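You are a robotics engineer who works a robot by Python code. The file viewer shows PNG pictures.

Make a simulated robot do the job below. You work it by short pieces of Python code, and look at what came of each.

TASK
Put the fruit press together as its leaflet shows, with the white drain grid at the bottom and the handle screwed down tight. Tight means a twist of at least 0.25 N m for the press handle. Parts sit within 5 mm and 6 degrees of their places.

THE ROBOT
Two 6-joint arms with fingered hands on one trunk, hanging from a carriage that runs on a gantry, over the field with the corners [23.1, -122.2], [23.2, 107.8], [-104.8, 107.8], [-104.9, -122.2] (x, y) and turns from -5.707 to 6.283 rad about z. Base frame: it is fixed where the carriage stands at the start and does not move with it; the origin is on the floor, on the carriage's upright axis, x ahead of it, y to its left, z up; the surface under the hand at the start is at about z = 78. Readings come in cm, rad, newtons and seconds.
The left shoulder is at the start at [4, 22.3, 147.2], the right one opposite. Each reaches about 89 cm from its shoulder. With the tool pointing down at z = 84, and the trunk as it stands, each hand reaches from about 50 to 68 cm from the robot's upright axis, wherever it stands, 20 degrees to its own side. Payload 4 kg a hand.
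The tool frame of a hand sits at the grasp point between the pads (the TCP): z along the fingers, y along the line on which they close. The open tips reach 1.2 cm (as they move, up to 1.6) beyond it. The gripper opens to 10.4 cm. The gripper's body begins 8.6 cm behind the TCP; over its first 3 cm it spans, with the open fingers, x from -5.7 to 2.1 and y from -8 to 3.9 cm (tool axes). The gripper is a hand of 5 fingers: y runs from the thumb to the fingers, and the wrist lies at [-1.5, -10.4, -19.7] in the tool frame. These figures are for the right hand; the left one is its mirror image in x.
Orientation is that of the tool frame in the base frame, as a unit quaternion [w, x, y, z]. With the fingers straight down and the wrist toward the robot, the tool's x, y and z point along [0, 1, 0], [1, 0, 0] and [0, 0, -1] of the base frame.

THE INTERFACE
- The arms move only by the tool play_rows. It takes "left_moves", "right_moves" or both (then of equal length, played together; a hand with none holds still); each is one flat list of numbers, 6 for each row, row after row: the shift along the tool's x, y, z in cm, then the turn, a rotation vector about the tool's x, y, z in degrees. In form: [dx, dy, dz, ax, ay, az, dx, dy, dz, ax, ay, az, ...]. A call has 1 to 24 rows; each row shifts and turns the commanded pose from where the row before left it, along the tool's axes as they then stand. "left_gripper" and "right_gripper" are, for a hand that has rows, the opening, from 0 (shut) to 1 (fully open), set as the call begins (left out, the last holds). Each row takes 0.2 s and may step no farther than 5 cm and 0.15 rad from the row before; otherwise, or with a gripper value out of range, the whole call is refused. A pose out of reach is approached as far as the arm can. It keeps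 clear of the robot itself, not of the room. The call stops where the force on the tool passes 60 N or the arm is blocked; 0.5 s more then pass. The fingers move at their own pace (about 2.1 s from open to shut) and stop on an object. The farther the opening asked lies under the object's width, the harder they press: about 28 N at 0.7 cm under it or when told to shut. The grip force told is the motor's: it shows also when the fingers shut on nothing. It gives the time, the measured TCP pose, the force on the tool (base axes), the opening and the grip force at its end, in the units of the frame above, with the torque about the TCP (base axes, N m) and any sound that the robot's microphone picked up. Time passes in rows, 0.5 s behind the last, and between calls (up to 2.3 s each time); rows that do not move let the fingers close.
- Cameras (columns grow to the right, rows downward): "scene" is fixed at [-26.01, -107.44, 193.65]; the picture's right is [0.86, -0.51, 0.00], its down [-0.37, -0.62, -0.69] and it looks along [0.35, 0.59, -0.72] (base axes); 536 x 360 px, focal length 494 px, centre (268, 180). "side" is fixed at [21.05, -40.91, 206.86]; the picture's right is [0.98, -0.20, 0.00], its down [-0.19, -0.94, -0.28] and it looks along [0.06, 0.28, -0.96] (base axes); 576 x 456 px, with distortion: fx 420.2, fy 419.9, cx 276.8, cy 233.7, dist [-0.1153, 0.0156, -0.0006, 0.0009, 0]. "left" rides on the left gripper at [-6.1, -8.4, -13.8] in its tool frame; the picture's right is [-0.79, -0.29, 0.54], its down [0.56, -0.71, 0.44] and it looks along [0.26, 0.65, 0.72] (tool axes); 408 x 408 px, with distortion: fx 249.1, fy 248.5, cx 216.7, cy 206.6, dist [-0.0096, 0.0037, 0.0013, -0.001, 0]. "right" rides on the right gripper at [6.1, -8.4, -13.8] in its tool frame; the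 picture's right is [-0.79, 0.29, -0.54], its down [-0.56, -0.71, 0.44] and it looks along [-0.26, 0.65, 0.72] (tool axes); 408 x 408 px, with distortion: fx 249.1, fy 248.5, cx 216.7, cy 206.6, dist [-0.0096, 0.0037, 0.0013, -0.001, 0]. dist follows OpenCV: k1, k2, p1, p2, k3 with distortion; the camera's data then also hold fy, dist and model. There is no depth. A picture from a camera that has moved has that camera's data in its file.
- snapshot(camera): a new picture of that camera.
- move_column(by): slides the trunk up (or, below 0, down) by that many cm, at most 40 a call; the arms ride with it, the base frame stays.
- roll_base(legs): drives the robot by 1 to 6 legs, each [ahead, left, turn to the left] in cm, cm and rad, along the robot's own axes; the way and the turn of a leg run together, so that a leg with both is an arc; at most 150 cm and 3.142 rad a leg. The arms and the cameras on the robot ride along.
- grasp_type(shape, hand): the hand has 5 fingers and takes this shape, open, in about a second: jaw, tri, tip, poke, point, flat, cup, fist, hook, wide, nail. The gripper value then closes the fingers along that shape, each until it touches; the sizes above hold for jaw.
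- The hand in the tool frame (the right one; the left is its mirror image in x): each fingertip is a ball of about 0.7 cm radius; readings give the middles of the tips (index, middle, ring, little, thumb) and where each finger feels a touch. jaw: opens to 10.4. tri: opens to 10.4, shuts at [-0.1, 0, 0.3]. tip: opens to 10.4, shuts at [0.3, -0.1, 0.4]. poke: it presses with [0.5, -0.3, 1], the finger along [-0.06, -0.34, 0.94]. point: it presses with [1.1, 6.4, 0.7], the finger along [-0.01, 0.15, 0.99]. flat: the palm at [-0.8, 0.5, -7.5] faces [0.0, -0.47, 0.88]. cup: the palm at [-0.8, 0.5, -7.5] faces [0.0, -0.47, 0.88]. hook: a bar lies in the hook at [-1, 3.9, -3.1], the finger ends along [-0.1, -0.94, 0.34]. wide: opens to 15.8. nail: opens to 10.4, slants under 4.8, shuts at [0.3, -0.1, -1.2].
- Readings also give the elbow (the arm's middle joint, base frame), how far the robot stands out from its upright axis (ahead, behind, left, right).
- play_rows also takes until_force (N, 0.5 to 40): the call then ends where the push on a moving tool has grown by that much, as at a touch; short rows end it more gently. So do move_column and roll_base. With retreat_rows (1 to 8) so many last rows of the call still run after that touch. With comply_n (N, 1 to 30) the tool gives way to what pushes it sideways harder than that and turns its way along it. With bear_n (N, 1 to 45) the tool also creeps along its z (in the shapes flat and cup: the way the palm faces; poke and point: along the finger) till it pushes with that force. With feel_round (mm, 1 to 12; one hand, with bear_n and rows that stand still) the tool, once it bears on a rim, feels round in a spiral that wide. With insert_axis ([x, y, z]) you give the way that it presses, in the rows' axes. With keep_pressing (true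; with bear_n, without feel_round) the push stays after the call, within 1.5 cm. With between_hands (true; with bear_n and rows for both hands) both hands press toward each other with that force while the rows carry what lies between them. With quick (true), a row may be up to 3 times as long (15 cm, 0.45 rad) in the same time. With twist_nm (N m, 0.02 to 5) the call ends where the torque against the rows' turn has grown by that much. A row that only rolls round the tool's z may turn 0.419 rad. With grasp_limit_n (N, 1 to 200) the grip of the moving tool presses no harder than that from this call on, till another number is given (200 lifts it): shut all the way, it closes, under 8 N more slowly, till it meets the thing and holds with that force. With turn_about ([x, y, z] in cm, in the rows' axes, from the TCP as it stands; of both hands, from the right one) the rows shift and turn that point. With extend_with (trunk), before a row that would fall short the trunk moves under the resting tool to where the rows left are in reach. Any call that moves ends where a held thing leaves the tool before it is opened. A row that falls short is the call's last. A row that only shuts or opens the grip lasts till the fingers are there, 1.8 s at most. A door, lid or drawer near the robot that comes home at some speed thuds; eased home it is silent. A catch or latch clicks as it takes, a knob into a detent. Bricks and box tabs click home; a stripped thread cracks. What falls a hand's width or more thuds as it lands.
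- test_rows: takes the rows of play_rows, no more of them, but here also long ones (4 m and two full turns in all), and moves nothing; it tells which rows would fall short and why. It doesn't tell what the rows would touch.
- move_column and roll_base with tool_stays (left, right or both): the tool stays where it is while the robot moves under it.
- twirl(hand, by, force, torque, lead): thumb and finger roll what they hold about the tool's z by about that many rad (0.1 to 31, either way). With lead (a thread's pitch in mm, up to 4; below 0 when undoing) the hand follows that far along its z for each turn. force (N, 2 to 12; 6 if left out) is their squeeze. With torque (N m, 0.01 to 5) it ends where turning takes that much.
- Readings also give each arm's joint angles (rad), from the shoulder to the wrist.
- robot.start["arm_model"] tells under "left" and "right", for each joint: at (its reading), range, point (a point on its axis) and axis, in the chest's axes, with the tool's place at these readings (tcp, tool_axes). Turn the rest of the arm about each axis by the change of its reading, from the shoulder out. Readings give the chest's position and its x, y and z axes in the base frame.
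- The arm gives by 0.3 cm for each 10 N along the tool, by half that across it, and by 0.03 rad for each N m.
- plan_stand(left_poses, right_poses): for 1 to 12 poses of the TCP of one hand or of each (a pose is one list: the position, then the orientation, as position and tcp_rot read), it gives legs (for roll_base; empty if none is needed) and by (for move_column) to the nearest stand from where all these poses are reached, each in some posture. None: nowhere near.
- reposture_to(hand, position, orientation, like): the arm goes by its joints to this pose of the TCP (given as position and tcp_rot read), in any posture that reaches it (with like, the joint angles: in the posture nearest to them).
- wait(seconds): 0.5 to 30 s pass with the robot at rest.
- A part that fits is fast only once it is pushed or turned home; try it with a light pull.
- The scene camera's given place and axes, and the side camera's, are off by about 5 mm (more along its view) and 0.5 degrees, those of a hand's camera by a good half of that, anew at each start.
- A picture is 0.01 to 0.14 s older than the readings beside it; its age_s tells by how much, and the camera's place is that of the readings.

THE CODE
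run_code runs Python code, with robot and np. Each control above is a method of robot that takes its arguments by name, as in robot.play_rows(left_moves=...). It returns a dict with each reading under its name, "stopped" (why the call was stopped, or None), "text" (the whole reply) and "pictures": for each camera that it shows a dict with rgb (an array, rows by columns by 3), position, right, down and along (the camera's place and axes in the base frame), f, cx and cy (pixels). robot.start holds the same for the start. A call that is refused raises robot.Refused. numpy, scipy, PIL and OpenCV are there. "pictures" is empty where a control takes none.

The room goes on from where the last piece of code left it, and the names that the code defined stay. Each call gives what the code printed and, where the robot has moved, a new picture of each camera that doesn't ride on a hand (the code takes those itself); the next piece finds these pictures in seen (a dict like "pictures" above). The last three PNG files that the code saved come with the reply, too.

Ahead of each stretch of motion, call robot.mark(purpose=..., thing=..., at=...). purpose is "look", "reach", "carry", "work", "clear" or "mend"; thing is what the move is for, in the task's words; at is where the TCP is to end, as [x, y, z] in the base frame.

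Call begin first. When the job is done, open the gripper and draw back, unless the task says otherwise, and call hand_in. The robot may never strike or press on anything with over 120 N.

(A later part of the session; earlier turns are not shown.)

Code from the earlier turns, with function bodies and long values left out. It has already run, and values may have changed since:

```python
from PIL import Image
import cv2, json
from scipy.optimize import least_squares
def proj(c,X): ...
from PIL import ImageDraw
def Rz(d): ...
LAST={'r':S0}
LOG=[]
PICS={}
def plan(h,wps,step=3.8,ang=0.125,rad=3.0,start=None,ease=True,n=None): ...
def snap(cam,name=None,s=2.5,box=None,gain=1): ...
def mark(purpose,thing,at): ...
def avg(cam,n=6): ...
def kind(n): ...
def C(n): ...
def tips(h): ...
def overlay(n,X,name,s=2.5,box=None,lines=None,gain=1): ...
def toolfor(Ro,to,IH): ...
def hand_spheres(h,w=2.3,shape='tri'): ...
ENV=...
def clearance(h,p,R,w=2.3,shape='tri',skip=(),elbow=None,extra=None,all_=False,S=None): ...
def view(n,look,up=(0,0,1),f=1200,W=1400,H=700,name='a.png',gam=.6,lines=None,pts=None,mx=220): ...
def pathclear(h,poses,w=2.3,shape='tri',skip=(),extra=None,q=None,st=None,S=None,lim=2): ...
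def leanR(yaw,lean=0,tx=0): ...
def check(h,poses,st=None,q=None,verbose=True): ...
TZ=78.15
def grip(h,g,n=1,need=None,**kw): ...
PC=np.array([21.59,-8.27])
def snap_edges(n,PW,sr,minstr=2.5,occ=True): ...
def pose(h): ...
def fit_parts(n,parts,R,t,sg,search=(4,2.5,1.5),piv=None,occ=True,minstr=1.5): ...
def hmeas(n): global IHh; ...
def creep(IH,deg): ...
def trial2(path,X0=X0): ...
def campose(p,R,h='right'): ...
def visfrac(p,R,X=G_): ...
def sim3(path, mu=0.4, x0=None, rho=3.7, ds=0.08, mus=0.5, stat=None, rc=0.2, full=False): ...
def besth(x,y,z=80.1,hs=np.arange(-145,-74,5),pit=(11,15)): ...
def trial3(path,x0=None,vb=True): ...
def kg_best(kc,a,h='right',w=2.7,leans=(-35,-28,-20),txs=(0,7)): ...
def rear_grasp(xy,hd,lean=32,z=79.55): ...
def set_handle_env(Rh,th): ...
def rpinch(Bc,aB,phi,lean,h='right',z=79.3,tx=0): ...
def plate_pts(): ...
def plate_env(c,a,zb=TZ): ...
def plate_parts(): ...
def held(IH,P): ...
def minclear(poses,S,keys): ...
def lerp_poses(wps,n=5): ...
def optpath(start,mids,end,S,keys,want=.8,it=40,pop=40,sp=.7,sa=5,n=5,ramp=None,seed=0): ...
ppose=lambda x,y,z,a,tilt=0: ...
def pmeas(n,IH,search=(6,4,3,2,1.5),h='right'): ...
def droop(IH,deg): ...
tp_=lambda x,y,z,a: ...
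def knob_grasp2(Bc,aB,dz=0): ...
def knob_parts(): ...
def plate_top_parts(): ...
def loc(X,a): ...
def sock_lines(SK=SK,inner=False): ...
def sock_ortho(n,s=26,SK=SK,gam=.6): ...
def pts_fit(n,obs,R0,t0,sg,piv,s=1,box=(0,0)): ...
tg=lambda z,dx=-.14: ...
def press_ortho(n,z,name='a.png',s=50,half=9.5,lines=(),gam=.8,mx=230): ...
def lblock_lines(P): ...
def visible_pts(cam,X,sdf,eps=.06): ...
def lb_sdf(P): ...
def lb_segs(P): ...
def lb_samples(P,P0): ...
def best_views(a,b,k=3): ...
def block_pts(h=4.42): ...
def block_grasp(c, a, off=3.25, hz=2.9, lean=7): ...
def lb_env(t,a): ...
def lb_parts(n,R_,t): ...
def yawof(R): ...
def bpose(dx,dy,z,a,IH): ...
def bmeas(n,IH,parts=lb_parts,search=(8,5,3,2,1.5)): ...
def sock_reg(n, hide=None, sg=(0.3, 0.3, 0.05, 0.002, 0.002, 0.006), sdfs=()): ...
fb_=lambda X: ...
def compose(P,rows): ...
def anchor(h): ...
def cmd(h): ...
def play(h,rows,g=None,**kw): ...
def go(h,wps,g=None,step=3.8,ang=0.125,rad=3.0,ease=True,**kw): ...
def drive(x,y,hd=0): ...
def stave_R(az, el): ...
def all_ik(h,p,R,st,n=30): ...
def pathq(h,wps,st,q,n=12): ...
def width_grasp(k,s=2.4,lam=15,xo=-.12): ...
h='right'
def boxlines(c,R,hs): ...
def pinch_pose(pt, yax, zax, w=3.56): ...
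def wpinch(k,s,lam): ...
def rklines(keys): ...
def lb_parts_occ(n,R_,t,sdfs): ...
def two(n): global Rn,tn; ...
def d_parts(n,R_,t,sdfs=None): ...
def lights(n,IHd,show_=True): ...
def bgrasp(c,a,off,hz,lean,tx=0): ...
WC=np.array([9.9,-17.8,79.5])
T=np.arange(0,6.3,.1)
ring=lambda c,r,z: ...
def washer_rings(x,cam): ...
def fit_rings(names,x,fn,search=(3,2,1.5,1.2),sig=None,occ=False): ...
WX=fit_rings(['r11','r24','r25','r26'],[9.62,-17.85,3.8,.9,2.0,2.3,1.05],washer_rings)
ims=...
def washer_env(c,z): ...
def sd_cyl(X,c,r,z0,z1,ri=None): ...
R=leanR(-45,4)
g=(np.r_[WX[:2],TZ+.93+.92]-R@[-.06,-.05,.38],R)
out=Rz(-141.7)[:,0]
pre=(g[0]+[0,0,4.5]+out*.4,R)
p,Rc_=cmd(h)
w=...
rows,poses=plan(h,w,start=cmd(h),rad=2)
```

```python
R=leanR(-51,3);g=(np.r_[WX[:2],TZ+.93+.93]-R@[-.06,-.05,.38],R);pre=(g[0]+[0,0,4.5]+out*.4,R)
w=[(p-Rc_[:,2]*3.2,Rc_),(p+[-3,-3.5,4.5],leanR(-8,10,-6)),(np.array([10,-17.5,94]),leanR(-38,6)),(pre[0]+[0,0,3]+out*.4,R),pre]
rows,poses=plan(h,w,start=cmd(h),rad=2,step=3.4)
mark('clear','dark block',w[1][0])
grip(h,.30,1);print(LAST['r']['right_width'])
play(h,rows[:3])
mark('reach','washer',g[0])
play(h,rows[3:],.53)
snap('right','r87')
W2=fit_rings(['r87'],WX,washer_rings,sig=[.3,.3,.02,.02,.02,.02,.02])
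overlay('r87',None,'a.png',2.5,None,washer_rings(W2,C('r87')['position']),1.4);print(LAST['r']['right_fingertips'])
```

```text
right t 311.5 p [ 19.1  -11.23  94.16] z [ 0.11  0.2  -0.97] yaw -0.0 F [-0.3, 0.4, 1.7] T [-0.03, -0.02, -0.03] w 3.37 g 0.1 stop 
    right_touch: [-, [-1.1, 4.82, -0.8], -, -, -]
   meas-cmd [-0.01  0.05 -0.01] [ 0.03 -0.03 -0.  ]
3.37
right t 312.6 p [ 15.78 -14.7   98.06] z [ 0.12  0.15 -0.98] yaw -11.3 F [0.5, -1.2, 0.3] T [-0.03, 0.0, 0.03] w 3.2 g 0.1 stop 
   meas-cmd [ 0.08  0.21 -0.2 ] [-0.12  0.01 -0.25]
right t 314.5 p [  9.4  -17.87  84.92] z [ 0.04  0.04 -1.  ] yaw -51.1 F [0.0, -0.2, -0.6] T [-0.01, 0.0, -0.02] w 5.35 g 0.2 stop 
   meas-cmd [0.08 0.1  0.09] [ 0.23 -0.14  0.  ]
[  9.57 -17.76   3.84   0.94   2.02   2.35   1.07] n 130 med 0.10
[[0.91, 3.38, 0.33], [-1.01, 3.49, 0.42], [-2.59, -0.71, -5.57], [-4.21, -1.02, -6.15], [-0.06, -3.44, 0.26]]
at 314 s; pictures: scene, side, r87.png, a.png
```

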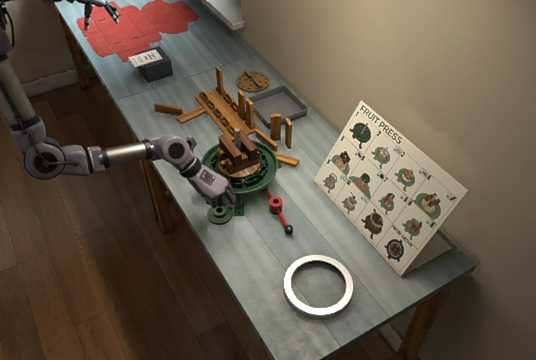

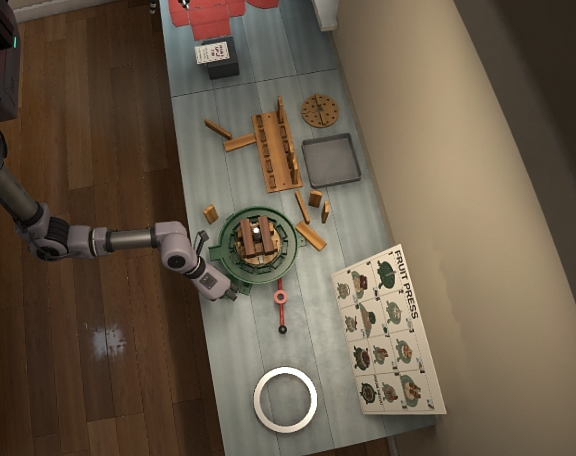

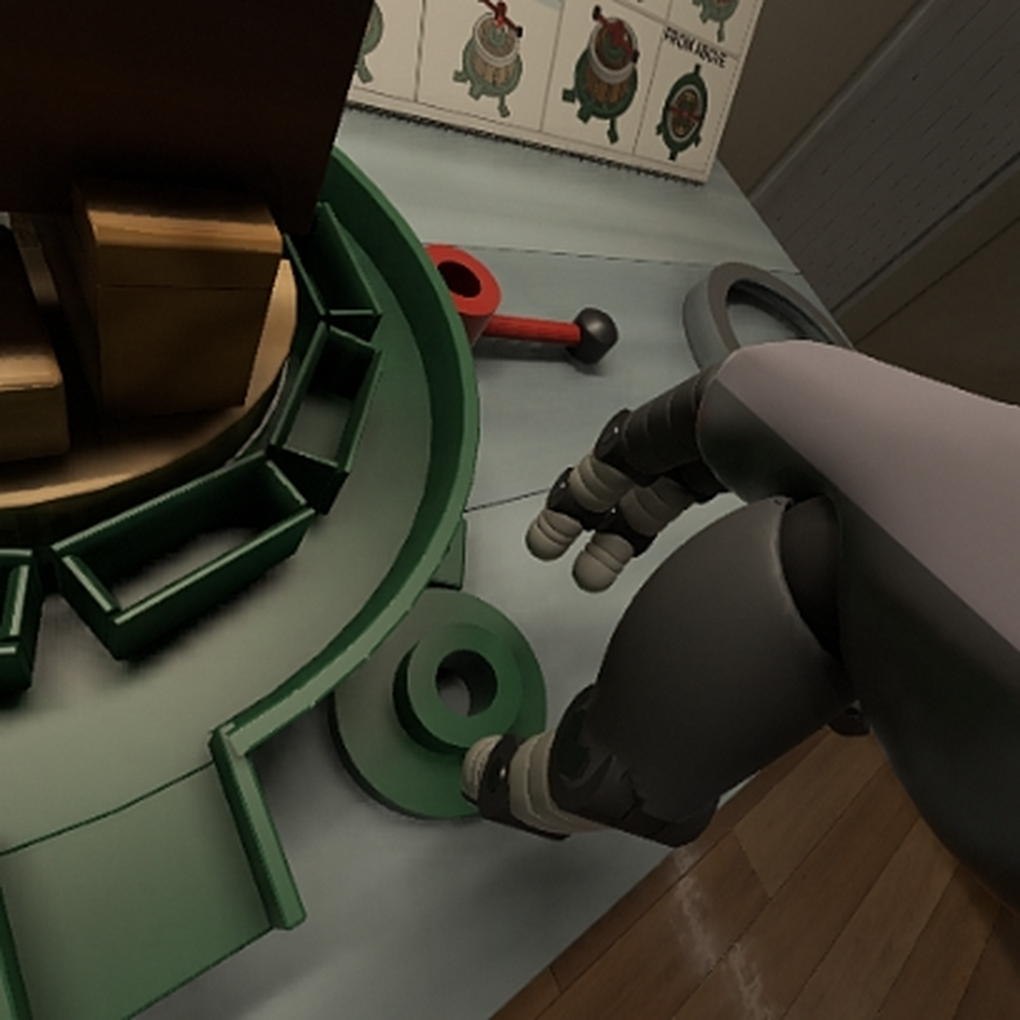

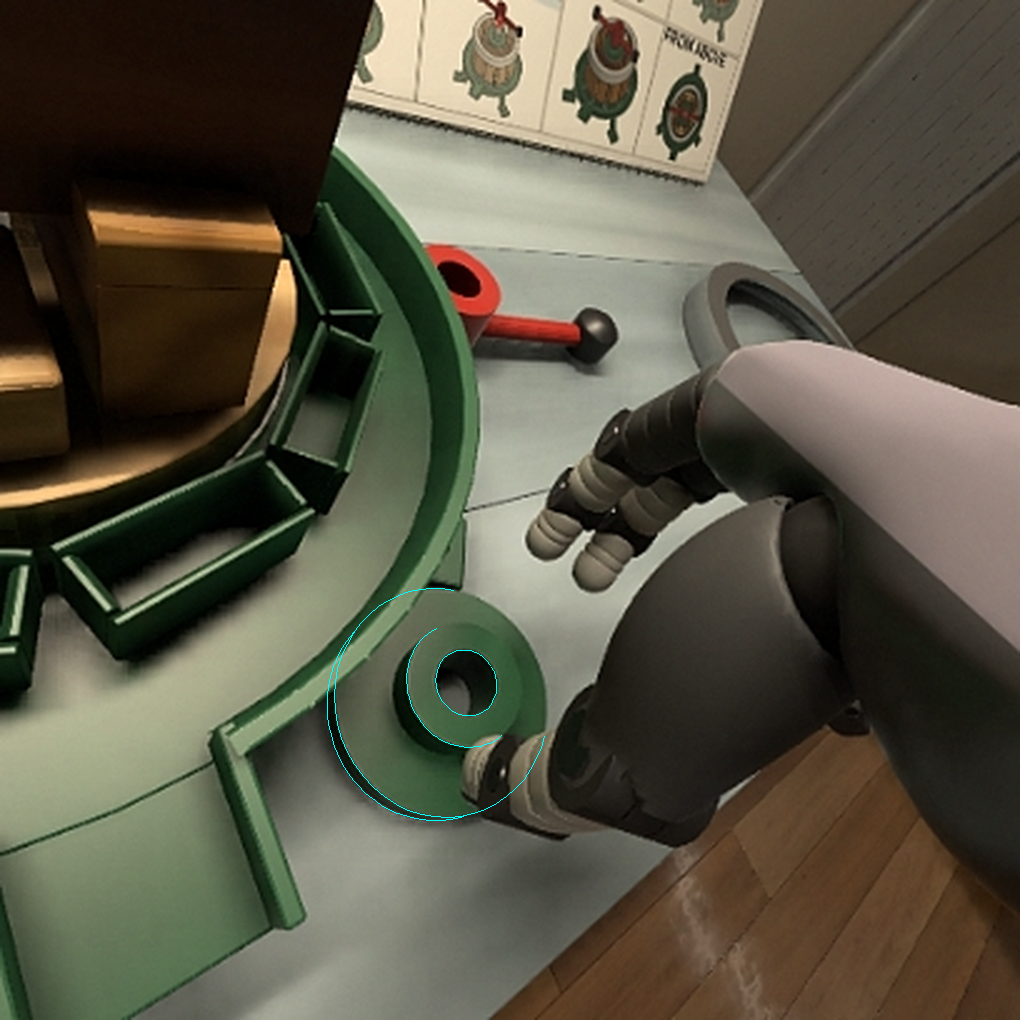

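```python
R=leanR(-51,3);g=(np.r_[W2[:2],TZ+.93+.92]-R@[-.06,-.05,.38],R)
go(h,[(g[0]+[0,0,2],R),g],step=1.5,rad=1)
print(tips(h)[[0,1,4]]-np.r_[W2[:2],TZ])
r=grip(h,0,3,need=10,grasp_limit_n=24)
print(tips(h)[[0,1,4]]-np.r_[W2[:2],TZ]);print(r['right_fingertips'])
snap('right','r88')
W3=fit_rings(['r88'],W2,washer_rings,sig=[.3,.3,.02,.02,.02,.02,.02])
overlay('r88',None,'a.png',2.5,None,washer_rings(W3,C('r88')['position']),1.4)
```

```text
n 5 err 0.00 margin 0.74 maxstep 0.06 min|q5| 0.83 elbow 1.26 q [-0.01  0.34  0.    1.26 -0.2  -0.83  1.08]
right t 315.7 p [  9.47 -17.75  80.44] z [ 0.04  0.03 -1.  ] yaw -51.0 F [-0.1, -0.8, 0.2] T [-0.03, -0.04, -0.03] w 5.35 g 0.0 stop 
   meas-cmd [-0.16  0.02  0.06] [0.02 0.19 0.01]
[[ 2.75 -2.04  2.  ]
 [ 1.33 -3.32  1.82]
 [-2.3   2.65  2.04]]
right t 317.8 p [  9.45 -17.72  80.42] z [ 0.04  0.03 -1.  ] yaw -51.0 F [-1.2, 0.1, 0.0] T [0.01, 0.0, 0.02] w 3.07 g 16.8 stop 
    right_touch: [[0.8, 1.89, 0.43], [-0.92, 1.71, 0.36], -, -, [0.11, -2.01, 0.23]]
   meas-cmd [-0.14  0.05  0.02] [ 0.01  0.11 -0.  ]
[[ 2.04 -1.22  1.95]
 [ 0.47 -2.31  1.74]
 [-1.66  2.01  1.98]]
[[0.87, 2.34, 0.36], [-1.04, 2.2, 0.48], [-2.68, -0.61, -6.4], [-4.26, -0.94, -6.74], [0.03, -2.5, 0.3]]
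[  9.45 -17.78   3.85   0.98   2.01   2.35   1.07] n 116 med 0.10
at 318 s; pictures: scene, side, r88.png, a.png
```

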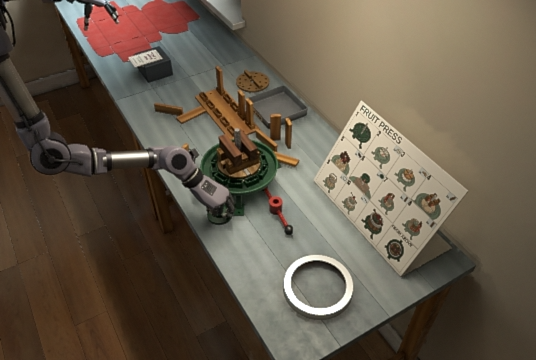

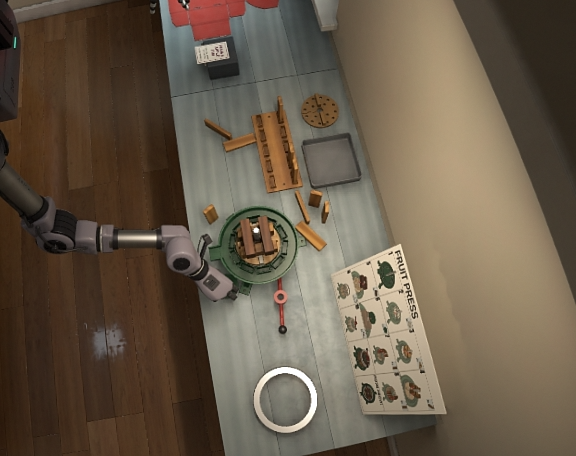

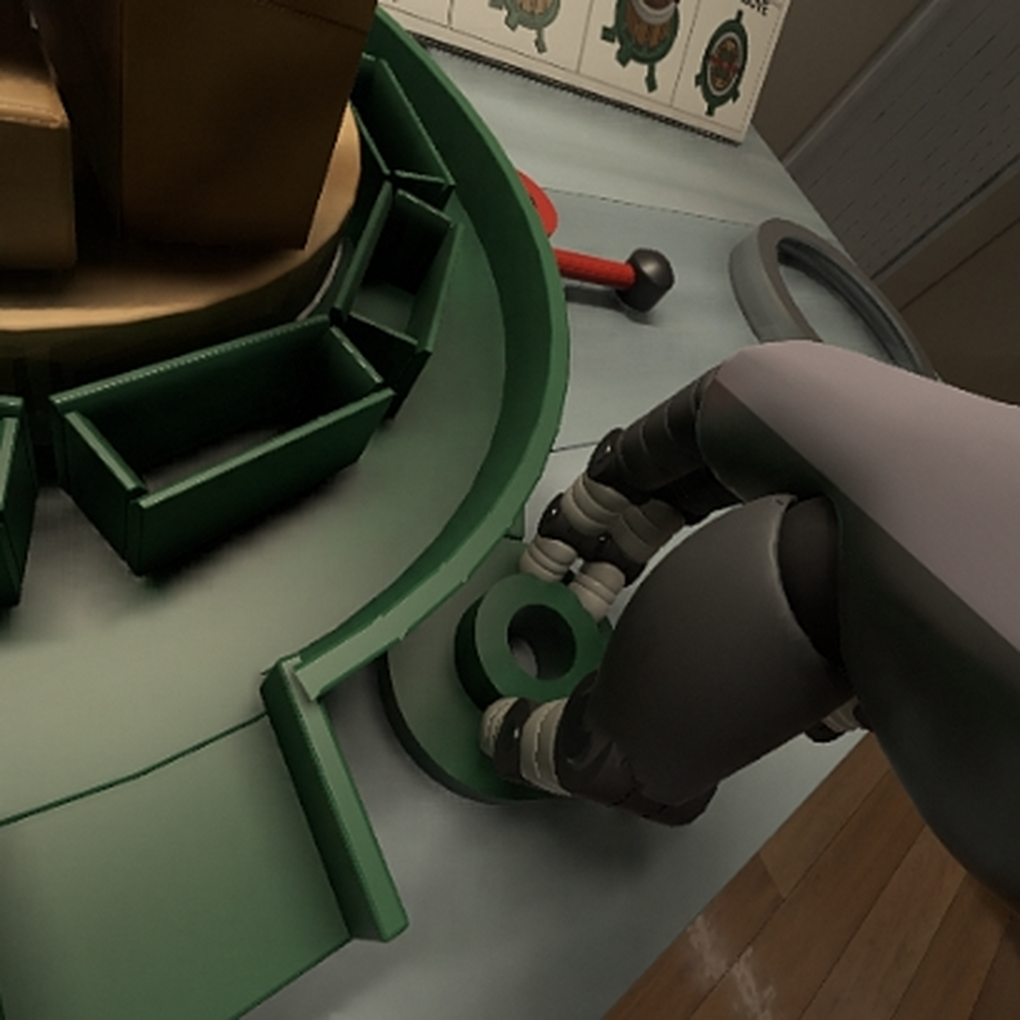

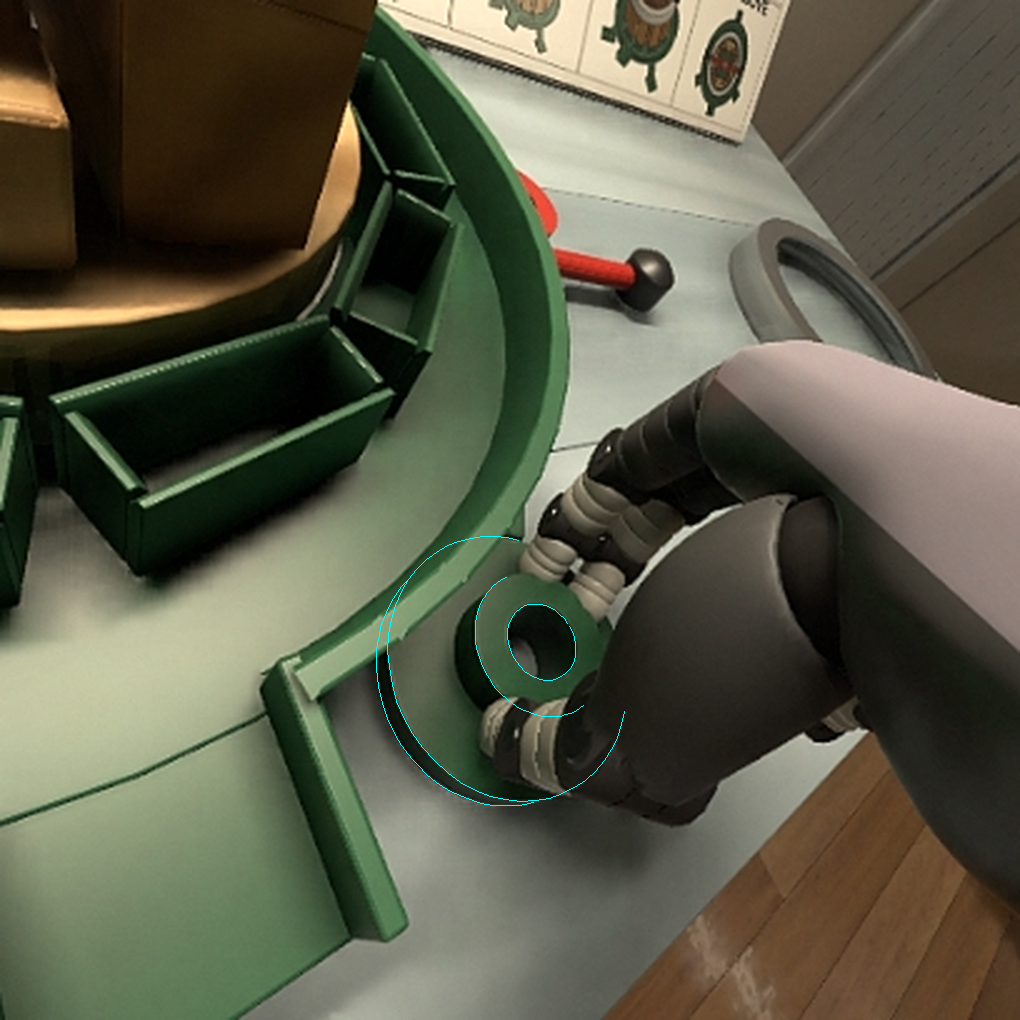

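```python
p,R=pose(h);IHw=(R.T.copy(),R.T@(np.r_[W3[:2],TZ]-p));ENV.pop('washer')
WP=np.array([[r_*np.cos(a),r_*np.sin(a),z,.1] for a in np.arange(0,6.28,.3) for r_,z in[(3.72,.1),(3.72,.85),(2.5,.1)]])
wpose=lambda dx,dy,z,a=0:toolfor(Rz(a),[PC[0]+dx,PC[1]+dy,z],IHw)
p,R=cmd(h)
w=[(p+out*1.5+[0,0,2.5],R),(p+out*1.7+[0,0,9],R),wpose(-8,-6.3,99.5),wpose(-3,-2.4,102),wpose(0,0,101.8),wpose(0,0,100.7)]
rows,poses=plan(h,w,start=cmd(h),rad=2,step=3);wc=pathclear(h,poses,w=3.5,extra=held(IHw,WP),lim=2.5);print(np.round(minclear(poses,held(IHw,WP),['rim','spindle','DW','foot240']),2))
mark('carry','washer',wpose(0,0,94.9)[0])
go(h,w,rad=2,step=3)
print(LAST['r']['right_fingertips'])
snap('right','r89')
def w_parts(n,R_,t):
    cam=(C(n)['position']-t)@R_;x=[0,0,3.83,.95,2.01,2.35,1.06];return [('line',r_-[0,0,TZ]) for r_ in washer_rings(x,cam)]
p,R=pose(h);Rw,tw,Ls=fit_parts('r89',w_parts('r89',R@IHw[0],p+R@IHw[1]),R@IHw[0],p+R@IHw[1],(.1,.1,.1,.05,.05,.001),search=(4,3,2,1.5),piv=p,occ=False)
print(tw-np.r_[PC,0],Rw[:,2])
overlay('r89',None,'a.png',2.5,None,Ls+sock_lines()+[ring(PC,.65,99.8)],1.4)
```

```text
clear {'table': (1.27, 'sph67', 'row0'), 'foot240': (1.12, 'sph94', 'row0'), 'tray': (1.12, 'sph44', 'row1'), 'rim': (1.07, 'sph43', 'row2'), 'spindle': (1.84, 'sph60', 'row13')}
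[1.12 1.12 1.07 1.97 4.26 4.35 3.05 2.91 4.46 2.81 1.89 2.2  2.26 1.84]
n 14 err 0.01 margin 0.43 maxstep 0.12 min|q5| 0.87 elbow 1.34 q [ 0.37  0.16  0.    1.61 -0.3  -1.51  0.82]
right t 321.1 p [ 21.52  -8.08 102.73] z [ 0.04  0.03 -1.  ] yaw -51.1 F [0.3, -0.6, -4.1] T [-0.02, 0.03, -0.02] w 2.93 g 24.3 stop 
    right_touch: [[0.72, 1.95, 0.41], [-0.9, 1.81, 0.45], -, -, [0.03, -1.89, 0.32]]
   meas-cmd [-0.08  0.13 -0.25] [-0.2   0.14 -0.09]
[[0.87, 2.34, 0.36], [-1.04, 2.2, 0.48], [-2.7, -0.45, -6.49], [-4.33, -0.76, -7.02], [0.01, -2.31, 0.24]]
shift [ 0.07  0.03 -0.02] deg [-0.73  1.21 -0.  ] n 118
[ -0.06   0.12 100.43] [0.02 0.02 1.  ]
at 321 s; pictures: scene, side, r89.png, a.png
```

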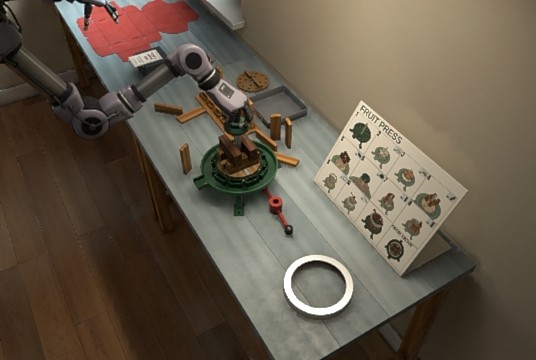

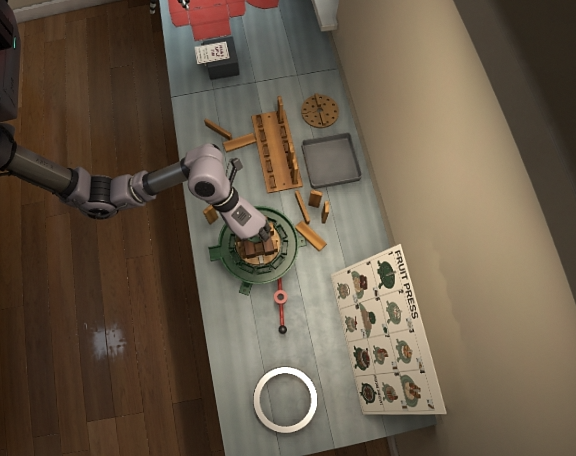

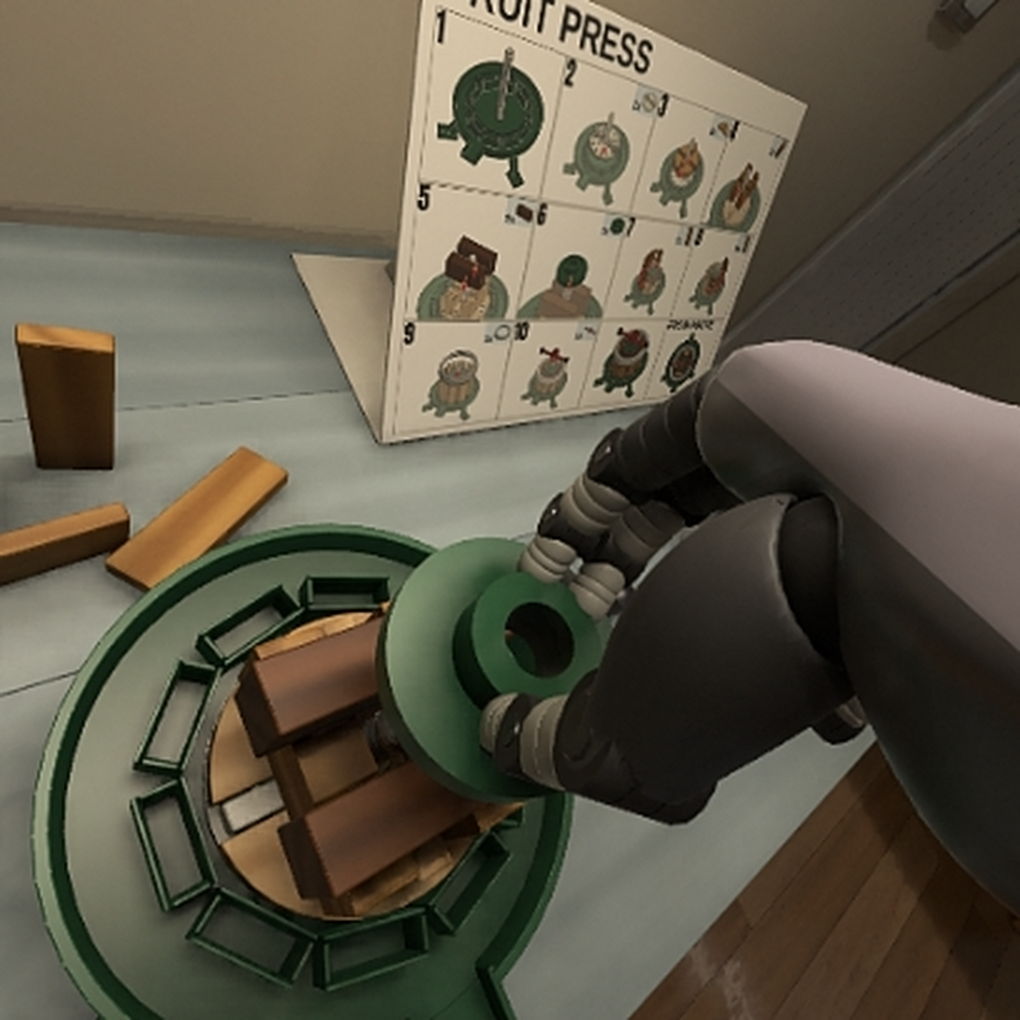

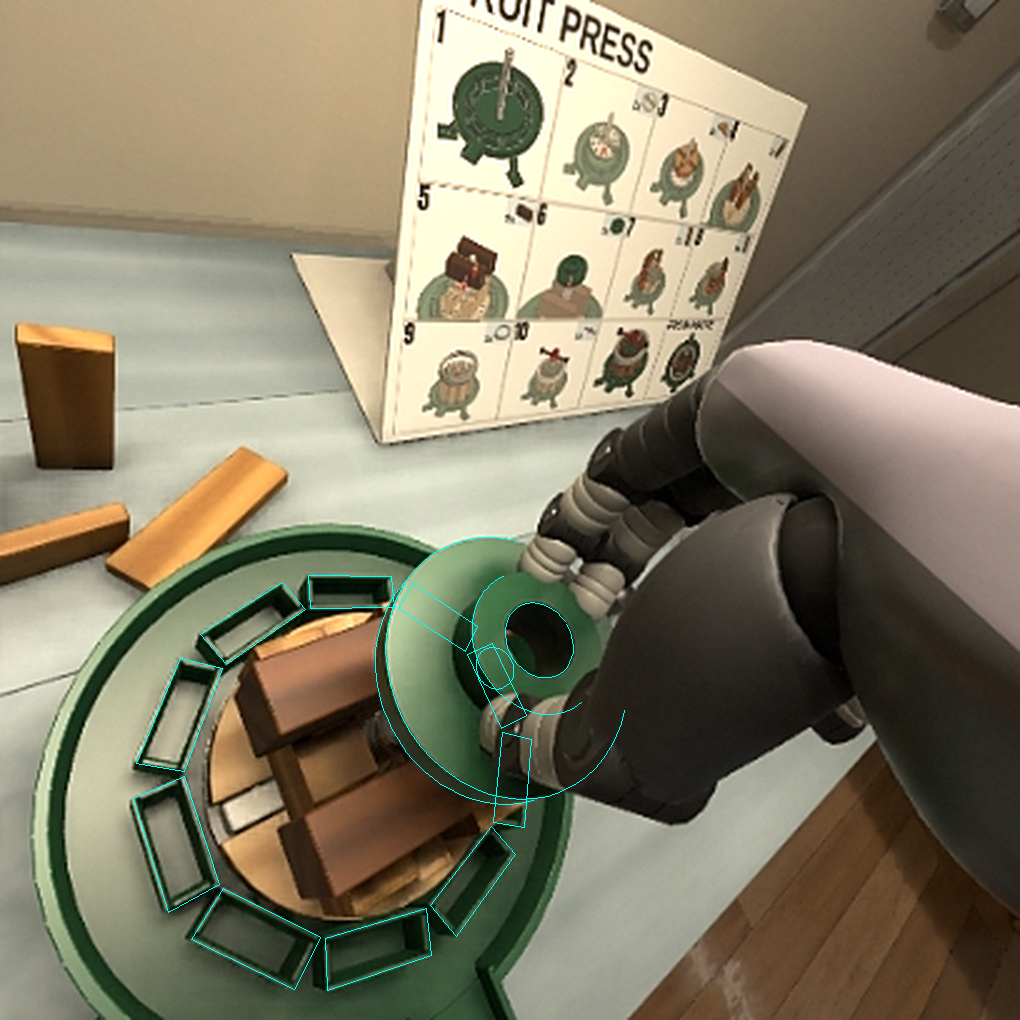

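```python
IHw=(R.T@Rw,R.T@(tw-p))
r=go(h,[wpose(0,0,99.9),wpose(0,0,98.8),wpose(0,0,94.4)],step=.5,rad=0,ease=False,until_force=6)
p,R=pose(h);print('washer',p+R@IHw[1]-np.r_[PC,0]);snap('right','r90')
```

```text
n 13 err 0.01 margin 0.51 maxstep 0.02 min|q5| 1.33 elbow 1.50 q [ 0.3   0.15  0.    1.5  -0.3  -1.33  0.9 ]
right t 324.4 p [21.66 -8.28 97.2 ] z [ 0.06  0.04 -1.  ] yaw -50.9 F [-1.7, -0.4, -0.8] T [-0.05, -0.01, 0.0] w 2.88 g 23.6 stop stopped in row 13 (right hand): the force on the tool changed by as mu
    right_touch: [[0.74, 1.84, 0.41], [-0.92, 1.72, 0.38], -, -, [0.1, -1.87, 0.28]]
washer [ 0.14 -0.05 94.91]
at 324 s; pictures: scene, side, r90.png
```

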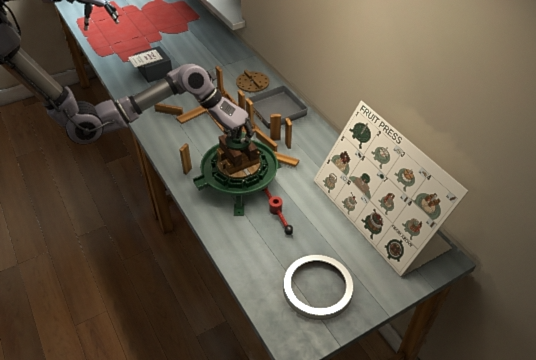

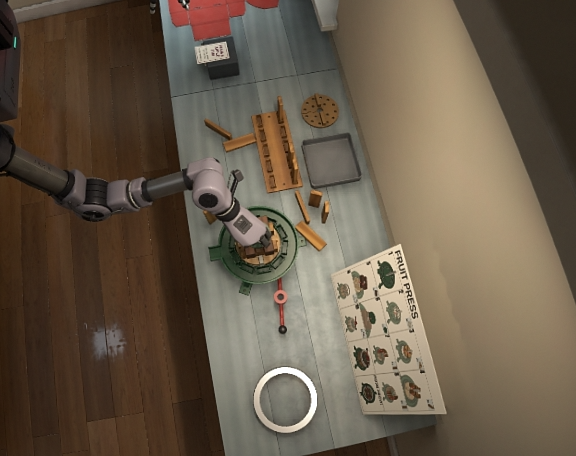

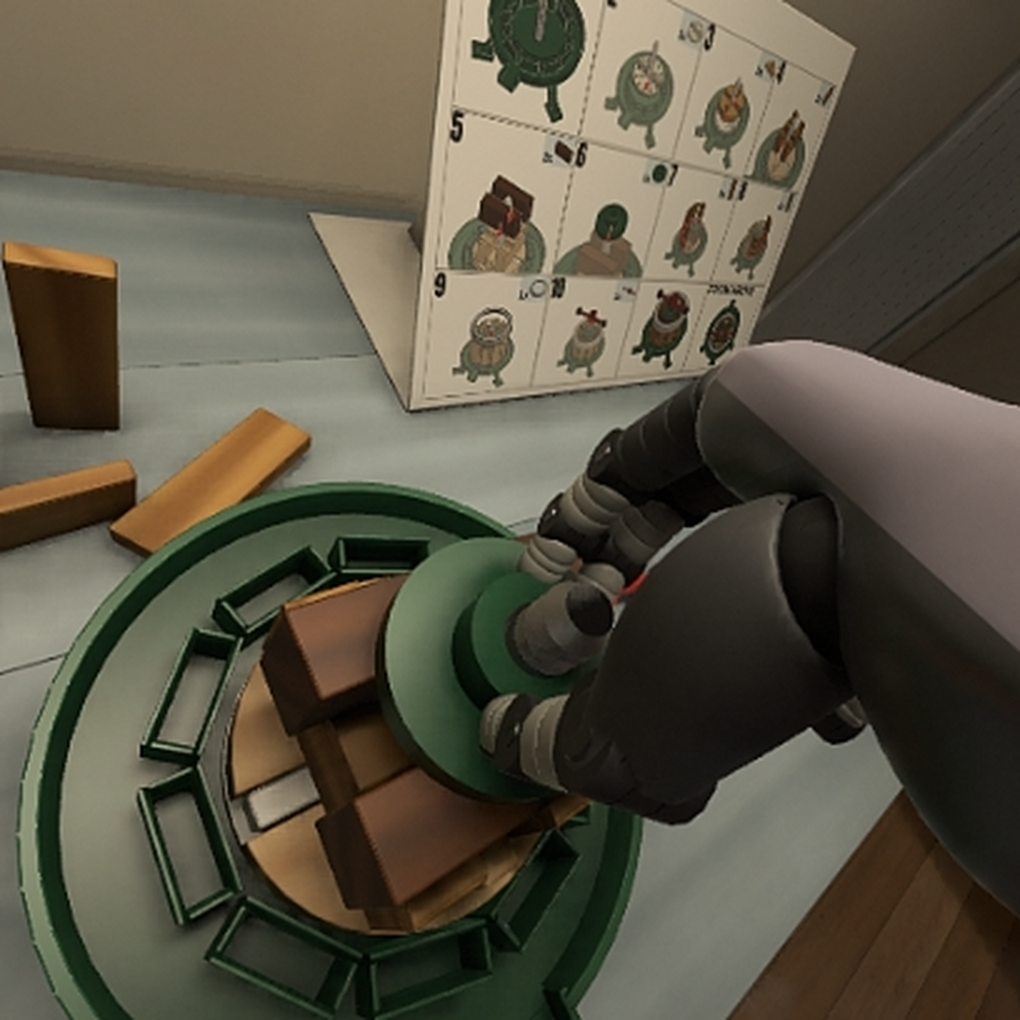

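```python
for n in PICS:
    if kind(n)=='right' and 'tips' in PICS[n] and n[0]=='r': 
        t=np.array(PICS[n]['tips']);print(n,round(t[0,1]-t[4,1]-1.4,1),'tip' if t[1,2]<-3 else ('jaw' if t[2,2]>-2 else ''),end=' | ')
def tool_ortho(n,x0,s=45):
    c=C(n);tp,tR=PICS[n]['tp'],PICS[n]['tR'];ys=np.arange(-8,9,1/s);zs=np.arange(-9,2.5,1/s);Y,Z=np.meshgrid(ys,zs)
    uv=proj(c,tp+np.c_[np.full(Y.size,x0),Y.ravel(),Z.ravel()]@tR.T).astype(np.float32)
    im=cv2.remap(np.asarray(c['rgb'],np.float32),uv[:,0].reshape(Y.shape),uv[:,1].reshape(Y.shape),cv2.INTER_CUBIC)
    I=Image.fromarray((255*np.clip(im/200,0,1)**.6).astype(np.uint8));d=ImageDraw.Draw(I,'RGBA')
    for k in range(-8,9): d.line([((k+8)*s,0),((k+8)*s,I.height)],fill=(0,255,255,50));d.text(((k+8)*s+2,2),str(k),fill='yellow')
    for k in range(-9,3): d.line([(0,(k+9)*s),(I.width,(k+9)*s)],fill=(0,255,255,50));d.text((2,(k+9)*s),str(k),fill='yellow')
    t=np.array(PICS[n]['tips']);w=t[0,1]-t[4,1]-1.45
    for x,y,z,r_ in hand_spheres('right',w):
        if -.1<=x<1.3: d.ellipse([(y+8-r_)*s,(z+9-r_)*s,(y+8+r_)*s,(z+9+r_)*s],outline=(255,0,0,150))
    return I
Image.fromarray(np.vstack([np.hstack([tool_ortho('r87',.9),tool_ortho('r82',.9)]),np.hstack([tool_ortho('r87',0),tool_ortho('r82',0)])])).save('a.png')
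```

```text
r1 10.4 jaw | r2 10.4 jaw | r3 10.4 jaw | r4 3.9  | r5 2.9  | r6a 0.8  | r6 0.6  | r7 0.6  | r8 0.7  | r9 0.7  | r10 2.4  | r10b 2.4  | r11 2.4  | r12 2.4  | r13 7.7  | r14 2.8  | r15 0.6  | r16 0.8  | r17 2.6 jaw | r18 2.6  | r19 2.3  | r20 2.7  | r21 7.3 tip | r22 4.9 tip | r23 4.9 tip | r24 3.4  | r25 -0.3  | r26 1.2  | r27 1.2  | r28 1.2  | r29 3.3  | r30 3.3  | r31 3.4  | r32 0.9  | r33 0.8  | r34 0.8  | r35 3.4  | r36 0.9  | r37 0.9  | r38 6.3  | r39 3.4  | r40 3.4  | r41 3.4  | r42 3.4  | r43 3.4  | r44 3.3  | r45 3.3  | r46 3.3  | r47 3.3  | r48 5.7  | r49 5.5  | r50 2.0  | r51 2.0  | r52 4.6  | r53 6.9  | r54 4.8  | r55 4.8  | r56 4.8  | r57 4.9  | r58 6.8  | r59 6.7  | r60 1.1  | r61 1.0  | r62 3.9  | r63 2.1  | r64 2.1  | r65 2.1  | r66 3.4  | r67 10.2 tip | r68 5.2 tip | r69 2.9 tip | r70 2.9 tip | r71 3.1 tip | r72 4.3  | r73 2.0  | r74 2.1  | r75 2.1  | r76 2.1  | r77 4.6  | r78 1.9  | r79 2.2  | r80 2.2  | r81 2.2  | r82 3.7  | r83 4.4  | r84 2.2  | r85 2.2  | r86 2.2  | r87 5.4  | r88 3.4  | r89 3.3  | r90 3.3  |
at 324 s; pictures: a.png
```

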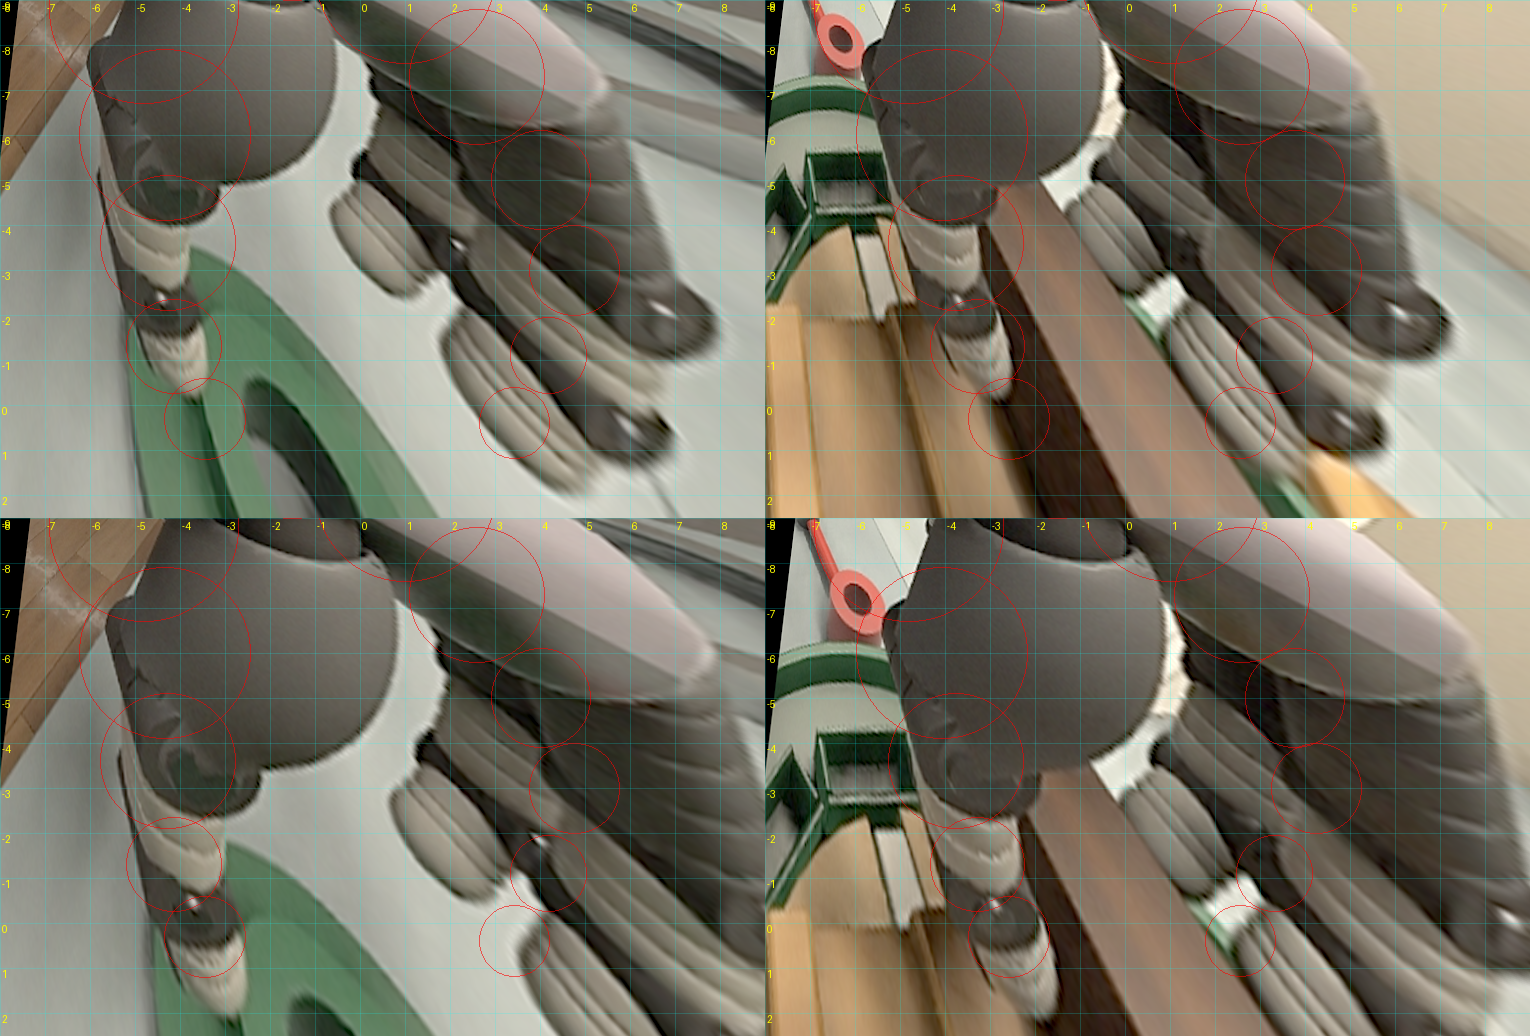

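```python
PICS['SC9']=avg('scene',8);PICS['SD9']=avg('side',8)
def sph_lines(n,p,R,S):
    cam=C(n)['position'];o=[]
    for x in S:
        c=p+R@x[:3];a=c-cam;a/=np.linalg.norm(a);u=np.cross(a,[0,0,1.]);u/=np.linalg.norm(u);v=np.cross(a,u);o.append(c+x[3]*(np.outer(np.cos(T),u)+np.outer(np.sin(T),v)))
    return o
p,R=pose(h);S=hand_spheres(h,3.3)
a=view('SC9',p+[0,0,4],f=7000,W=750,H=800,name=None,lines=sph_lines('SC9',p,R,S[:21]),gam=.7)['img'];b=view('SC9',p+[0,0,4],f=7000,W=750,H=800,name=None,gam=.7)['img']
Image.fromarray(np.hstack([a,b])).save('a.png')
p,R=PICS['r68']['tp'],PICS['r68']['tR'];S=hand_spheres(h,5.2,'tip')
a=view('SD6',p+[0,0,4],up=(0,1,0),f=7000,W=750,H=700,name=None,lines=sph_lines('SD6',p,R,S[:19]),gam=.7)['img'];b=view('SD6',p+[0,0,4],up=(0,1,0),f=7000,W=750,H=700,name=None,gam=.7)['img']
Image.fromarray(np.hstack([a,b])).save('b.png')
tl=[(l['time_s'],l['right_width'],l['right_shape'],l['right_touch'],l['right_fingertips']) for l in LOG if 'right_touch' in l]
for t_,w_,s_,tc,ft in tl:
    for i,x in enumerate(tc):
        if x is not None and np.linalg.norm(np.array(x)-ft[i])>1.1: print(t_,w_,s_,i,x,ft[i])
```

```text
311.5 3.37 tri 1 [-1.1, 4.82, -0.8] [-1.01, 2.46, 0.32]
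at 324 s; pictures: a.png, b.png
```

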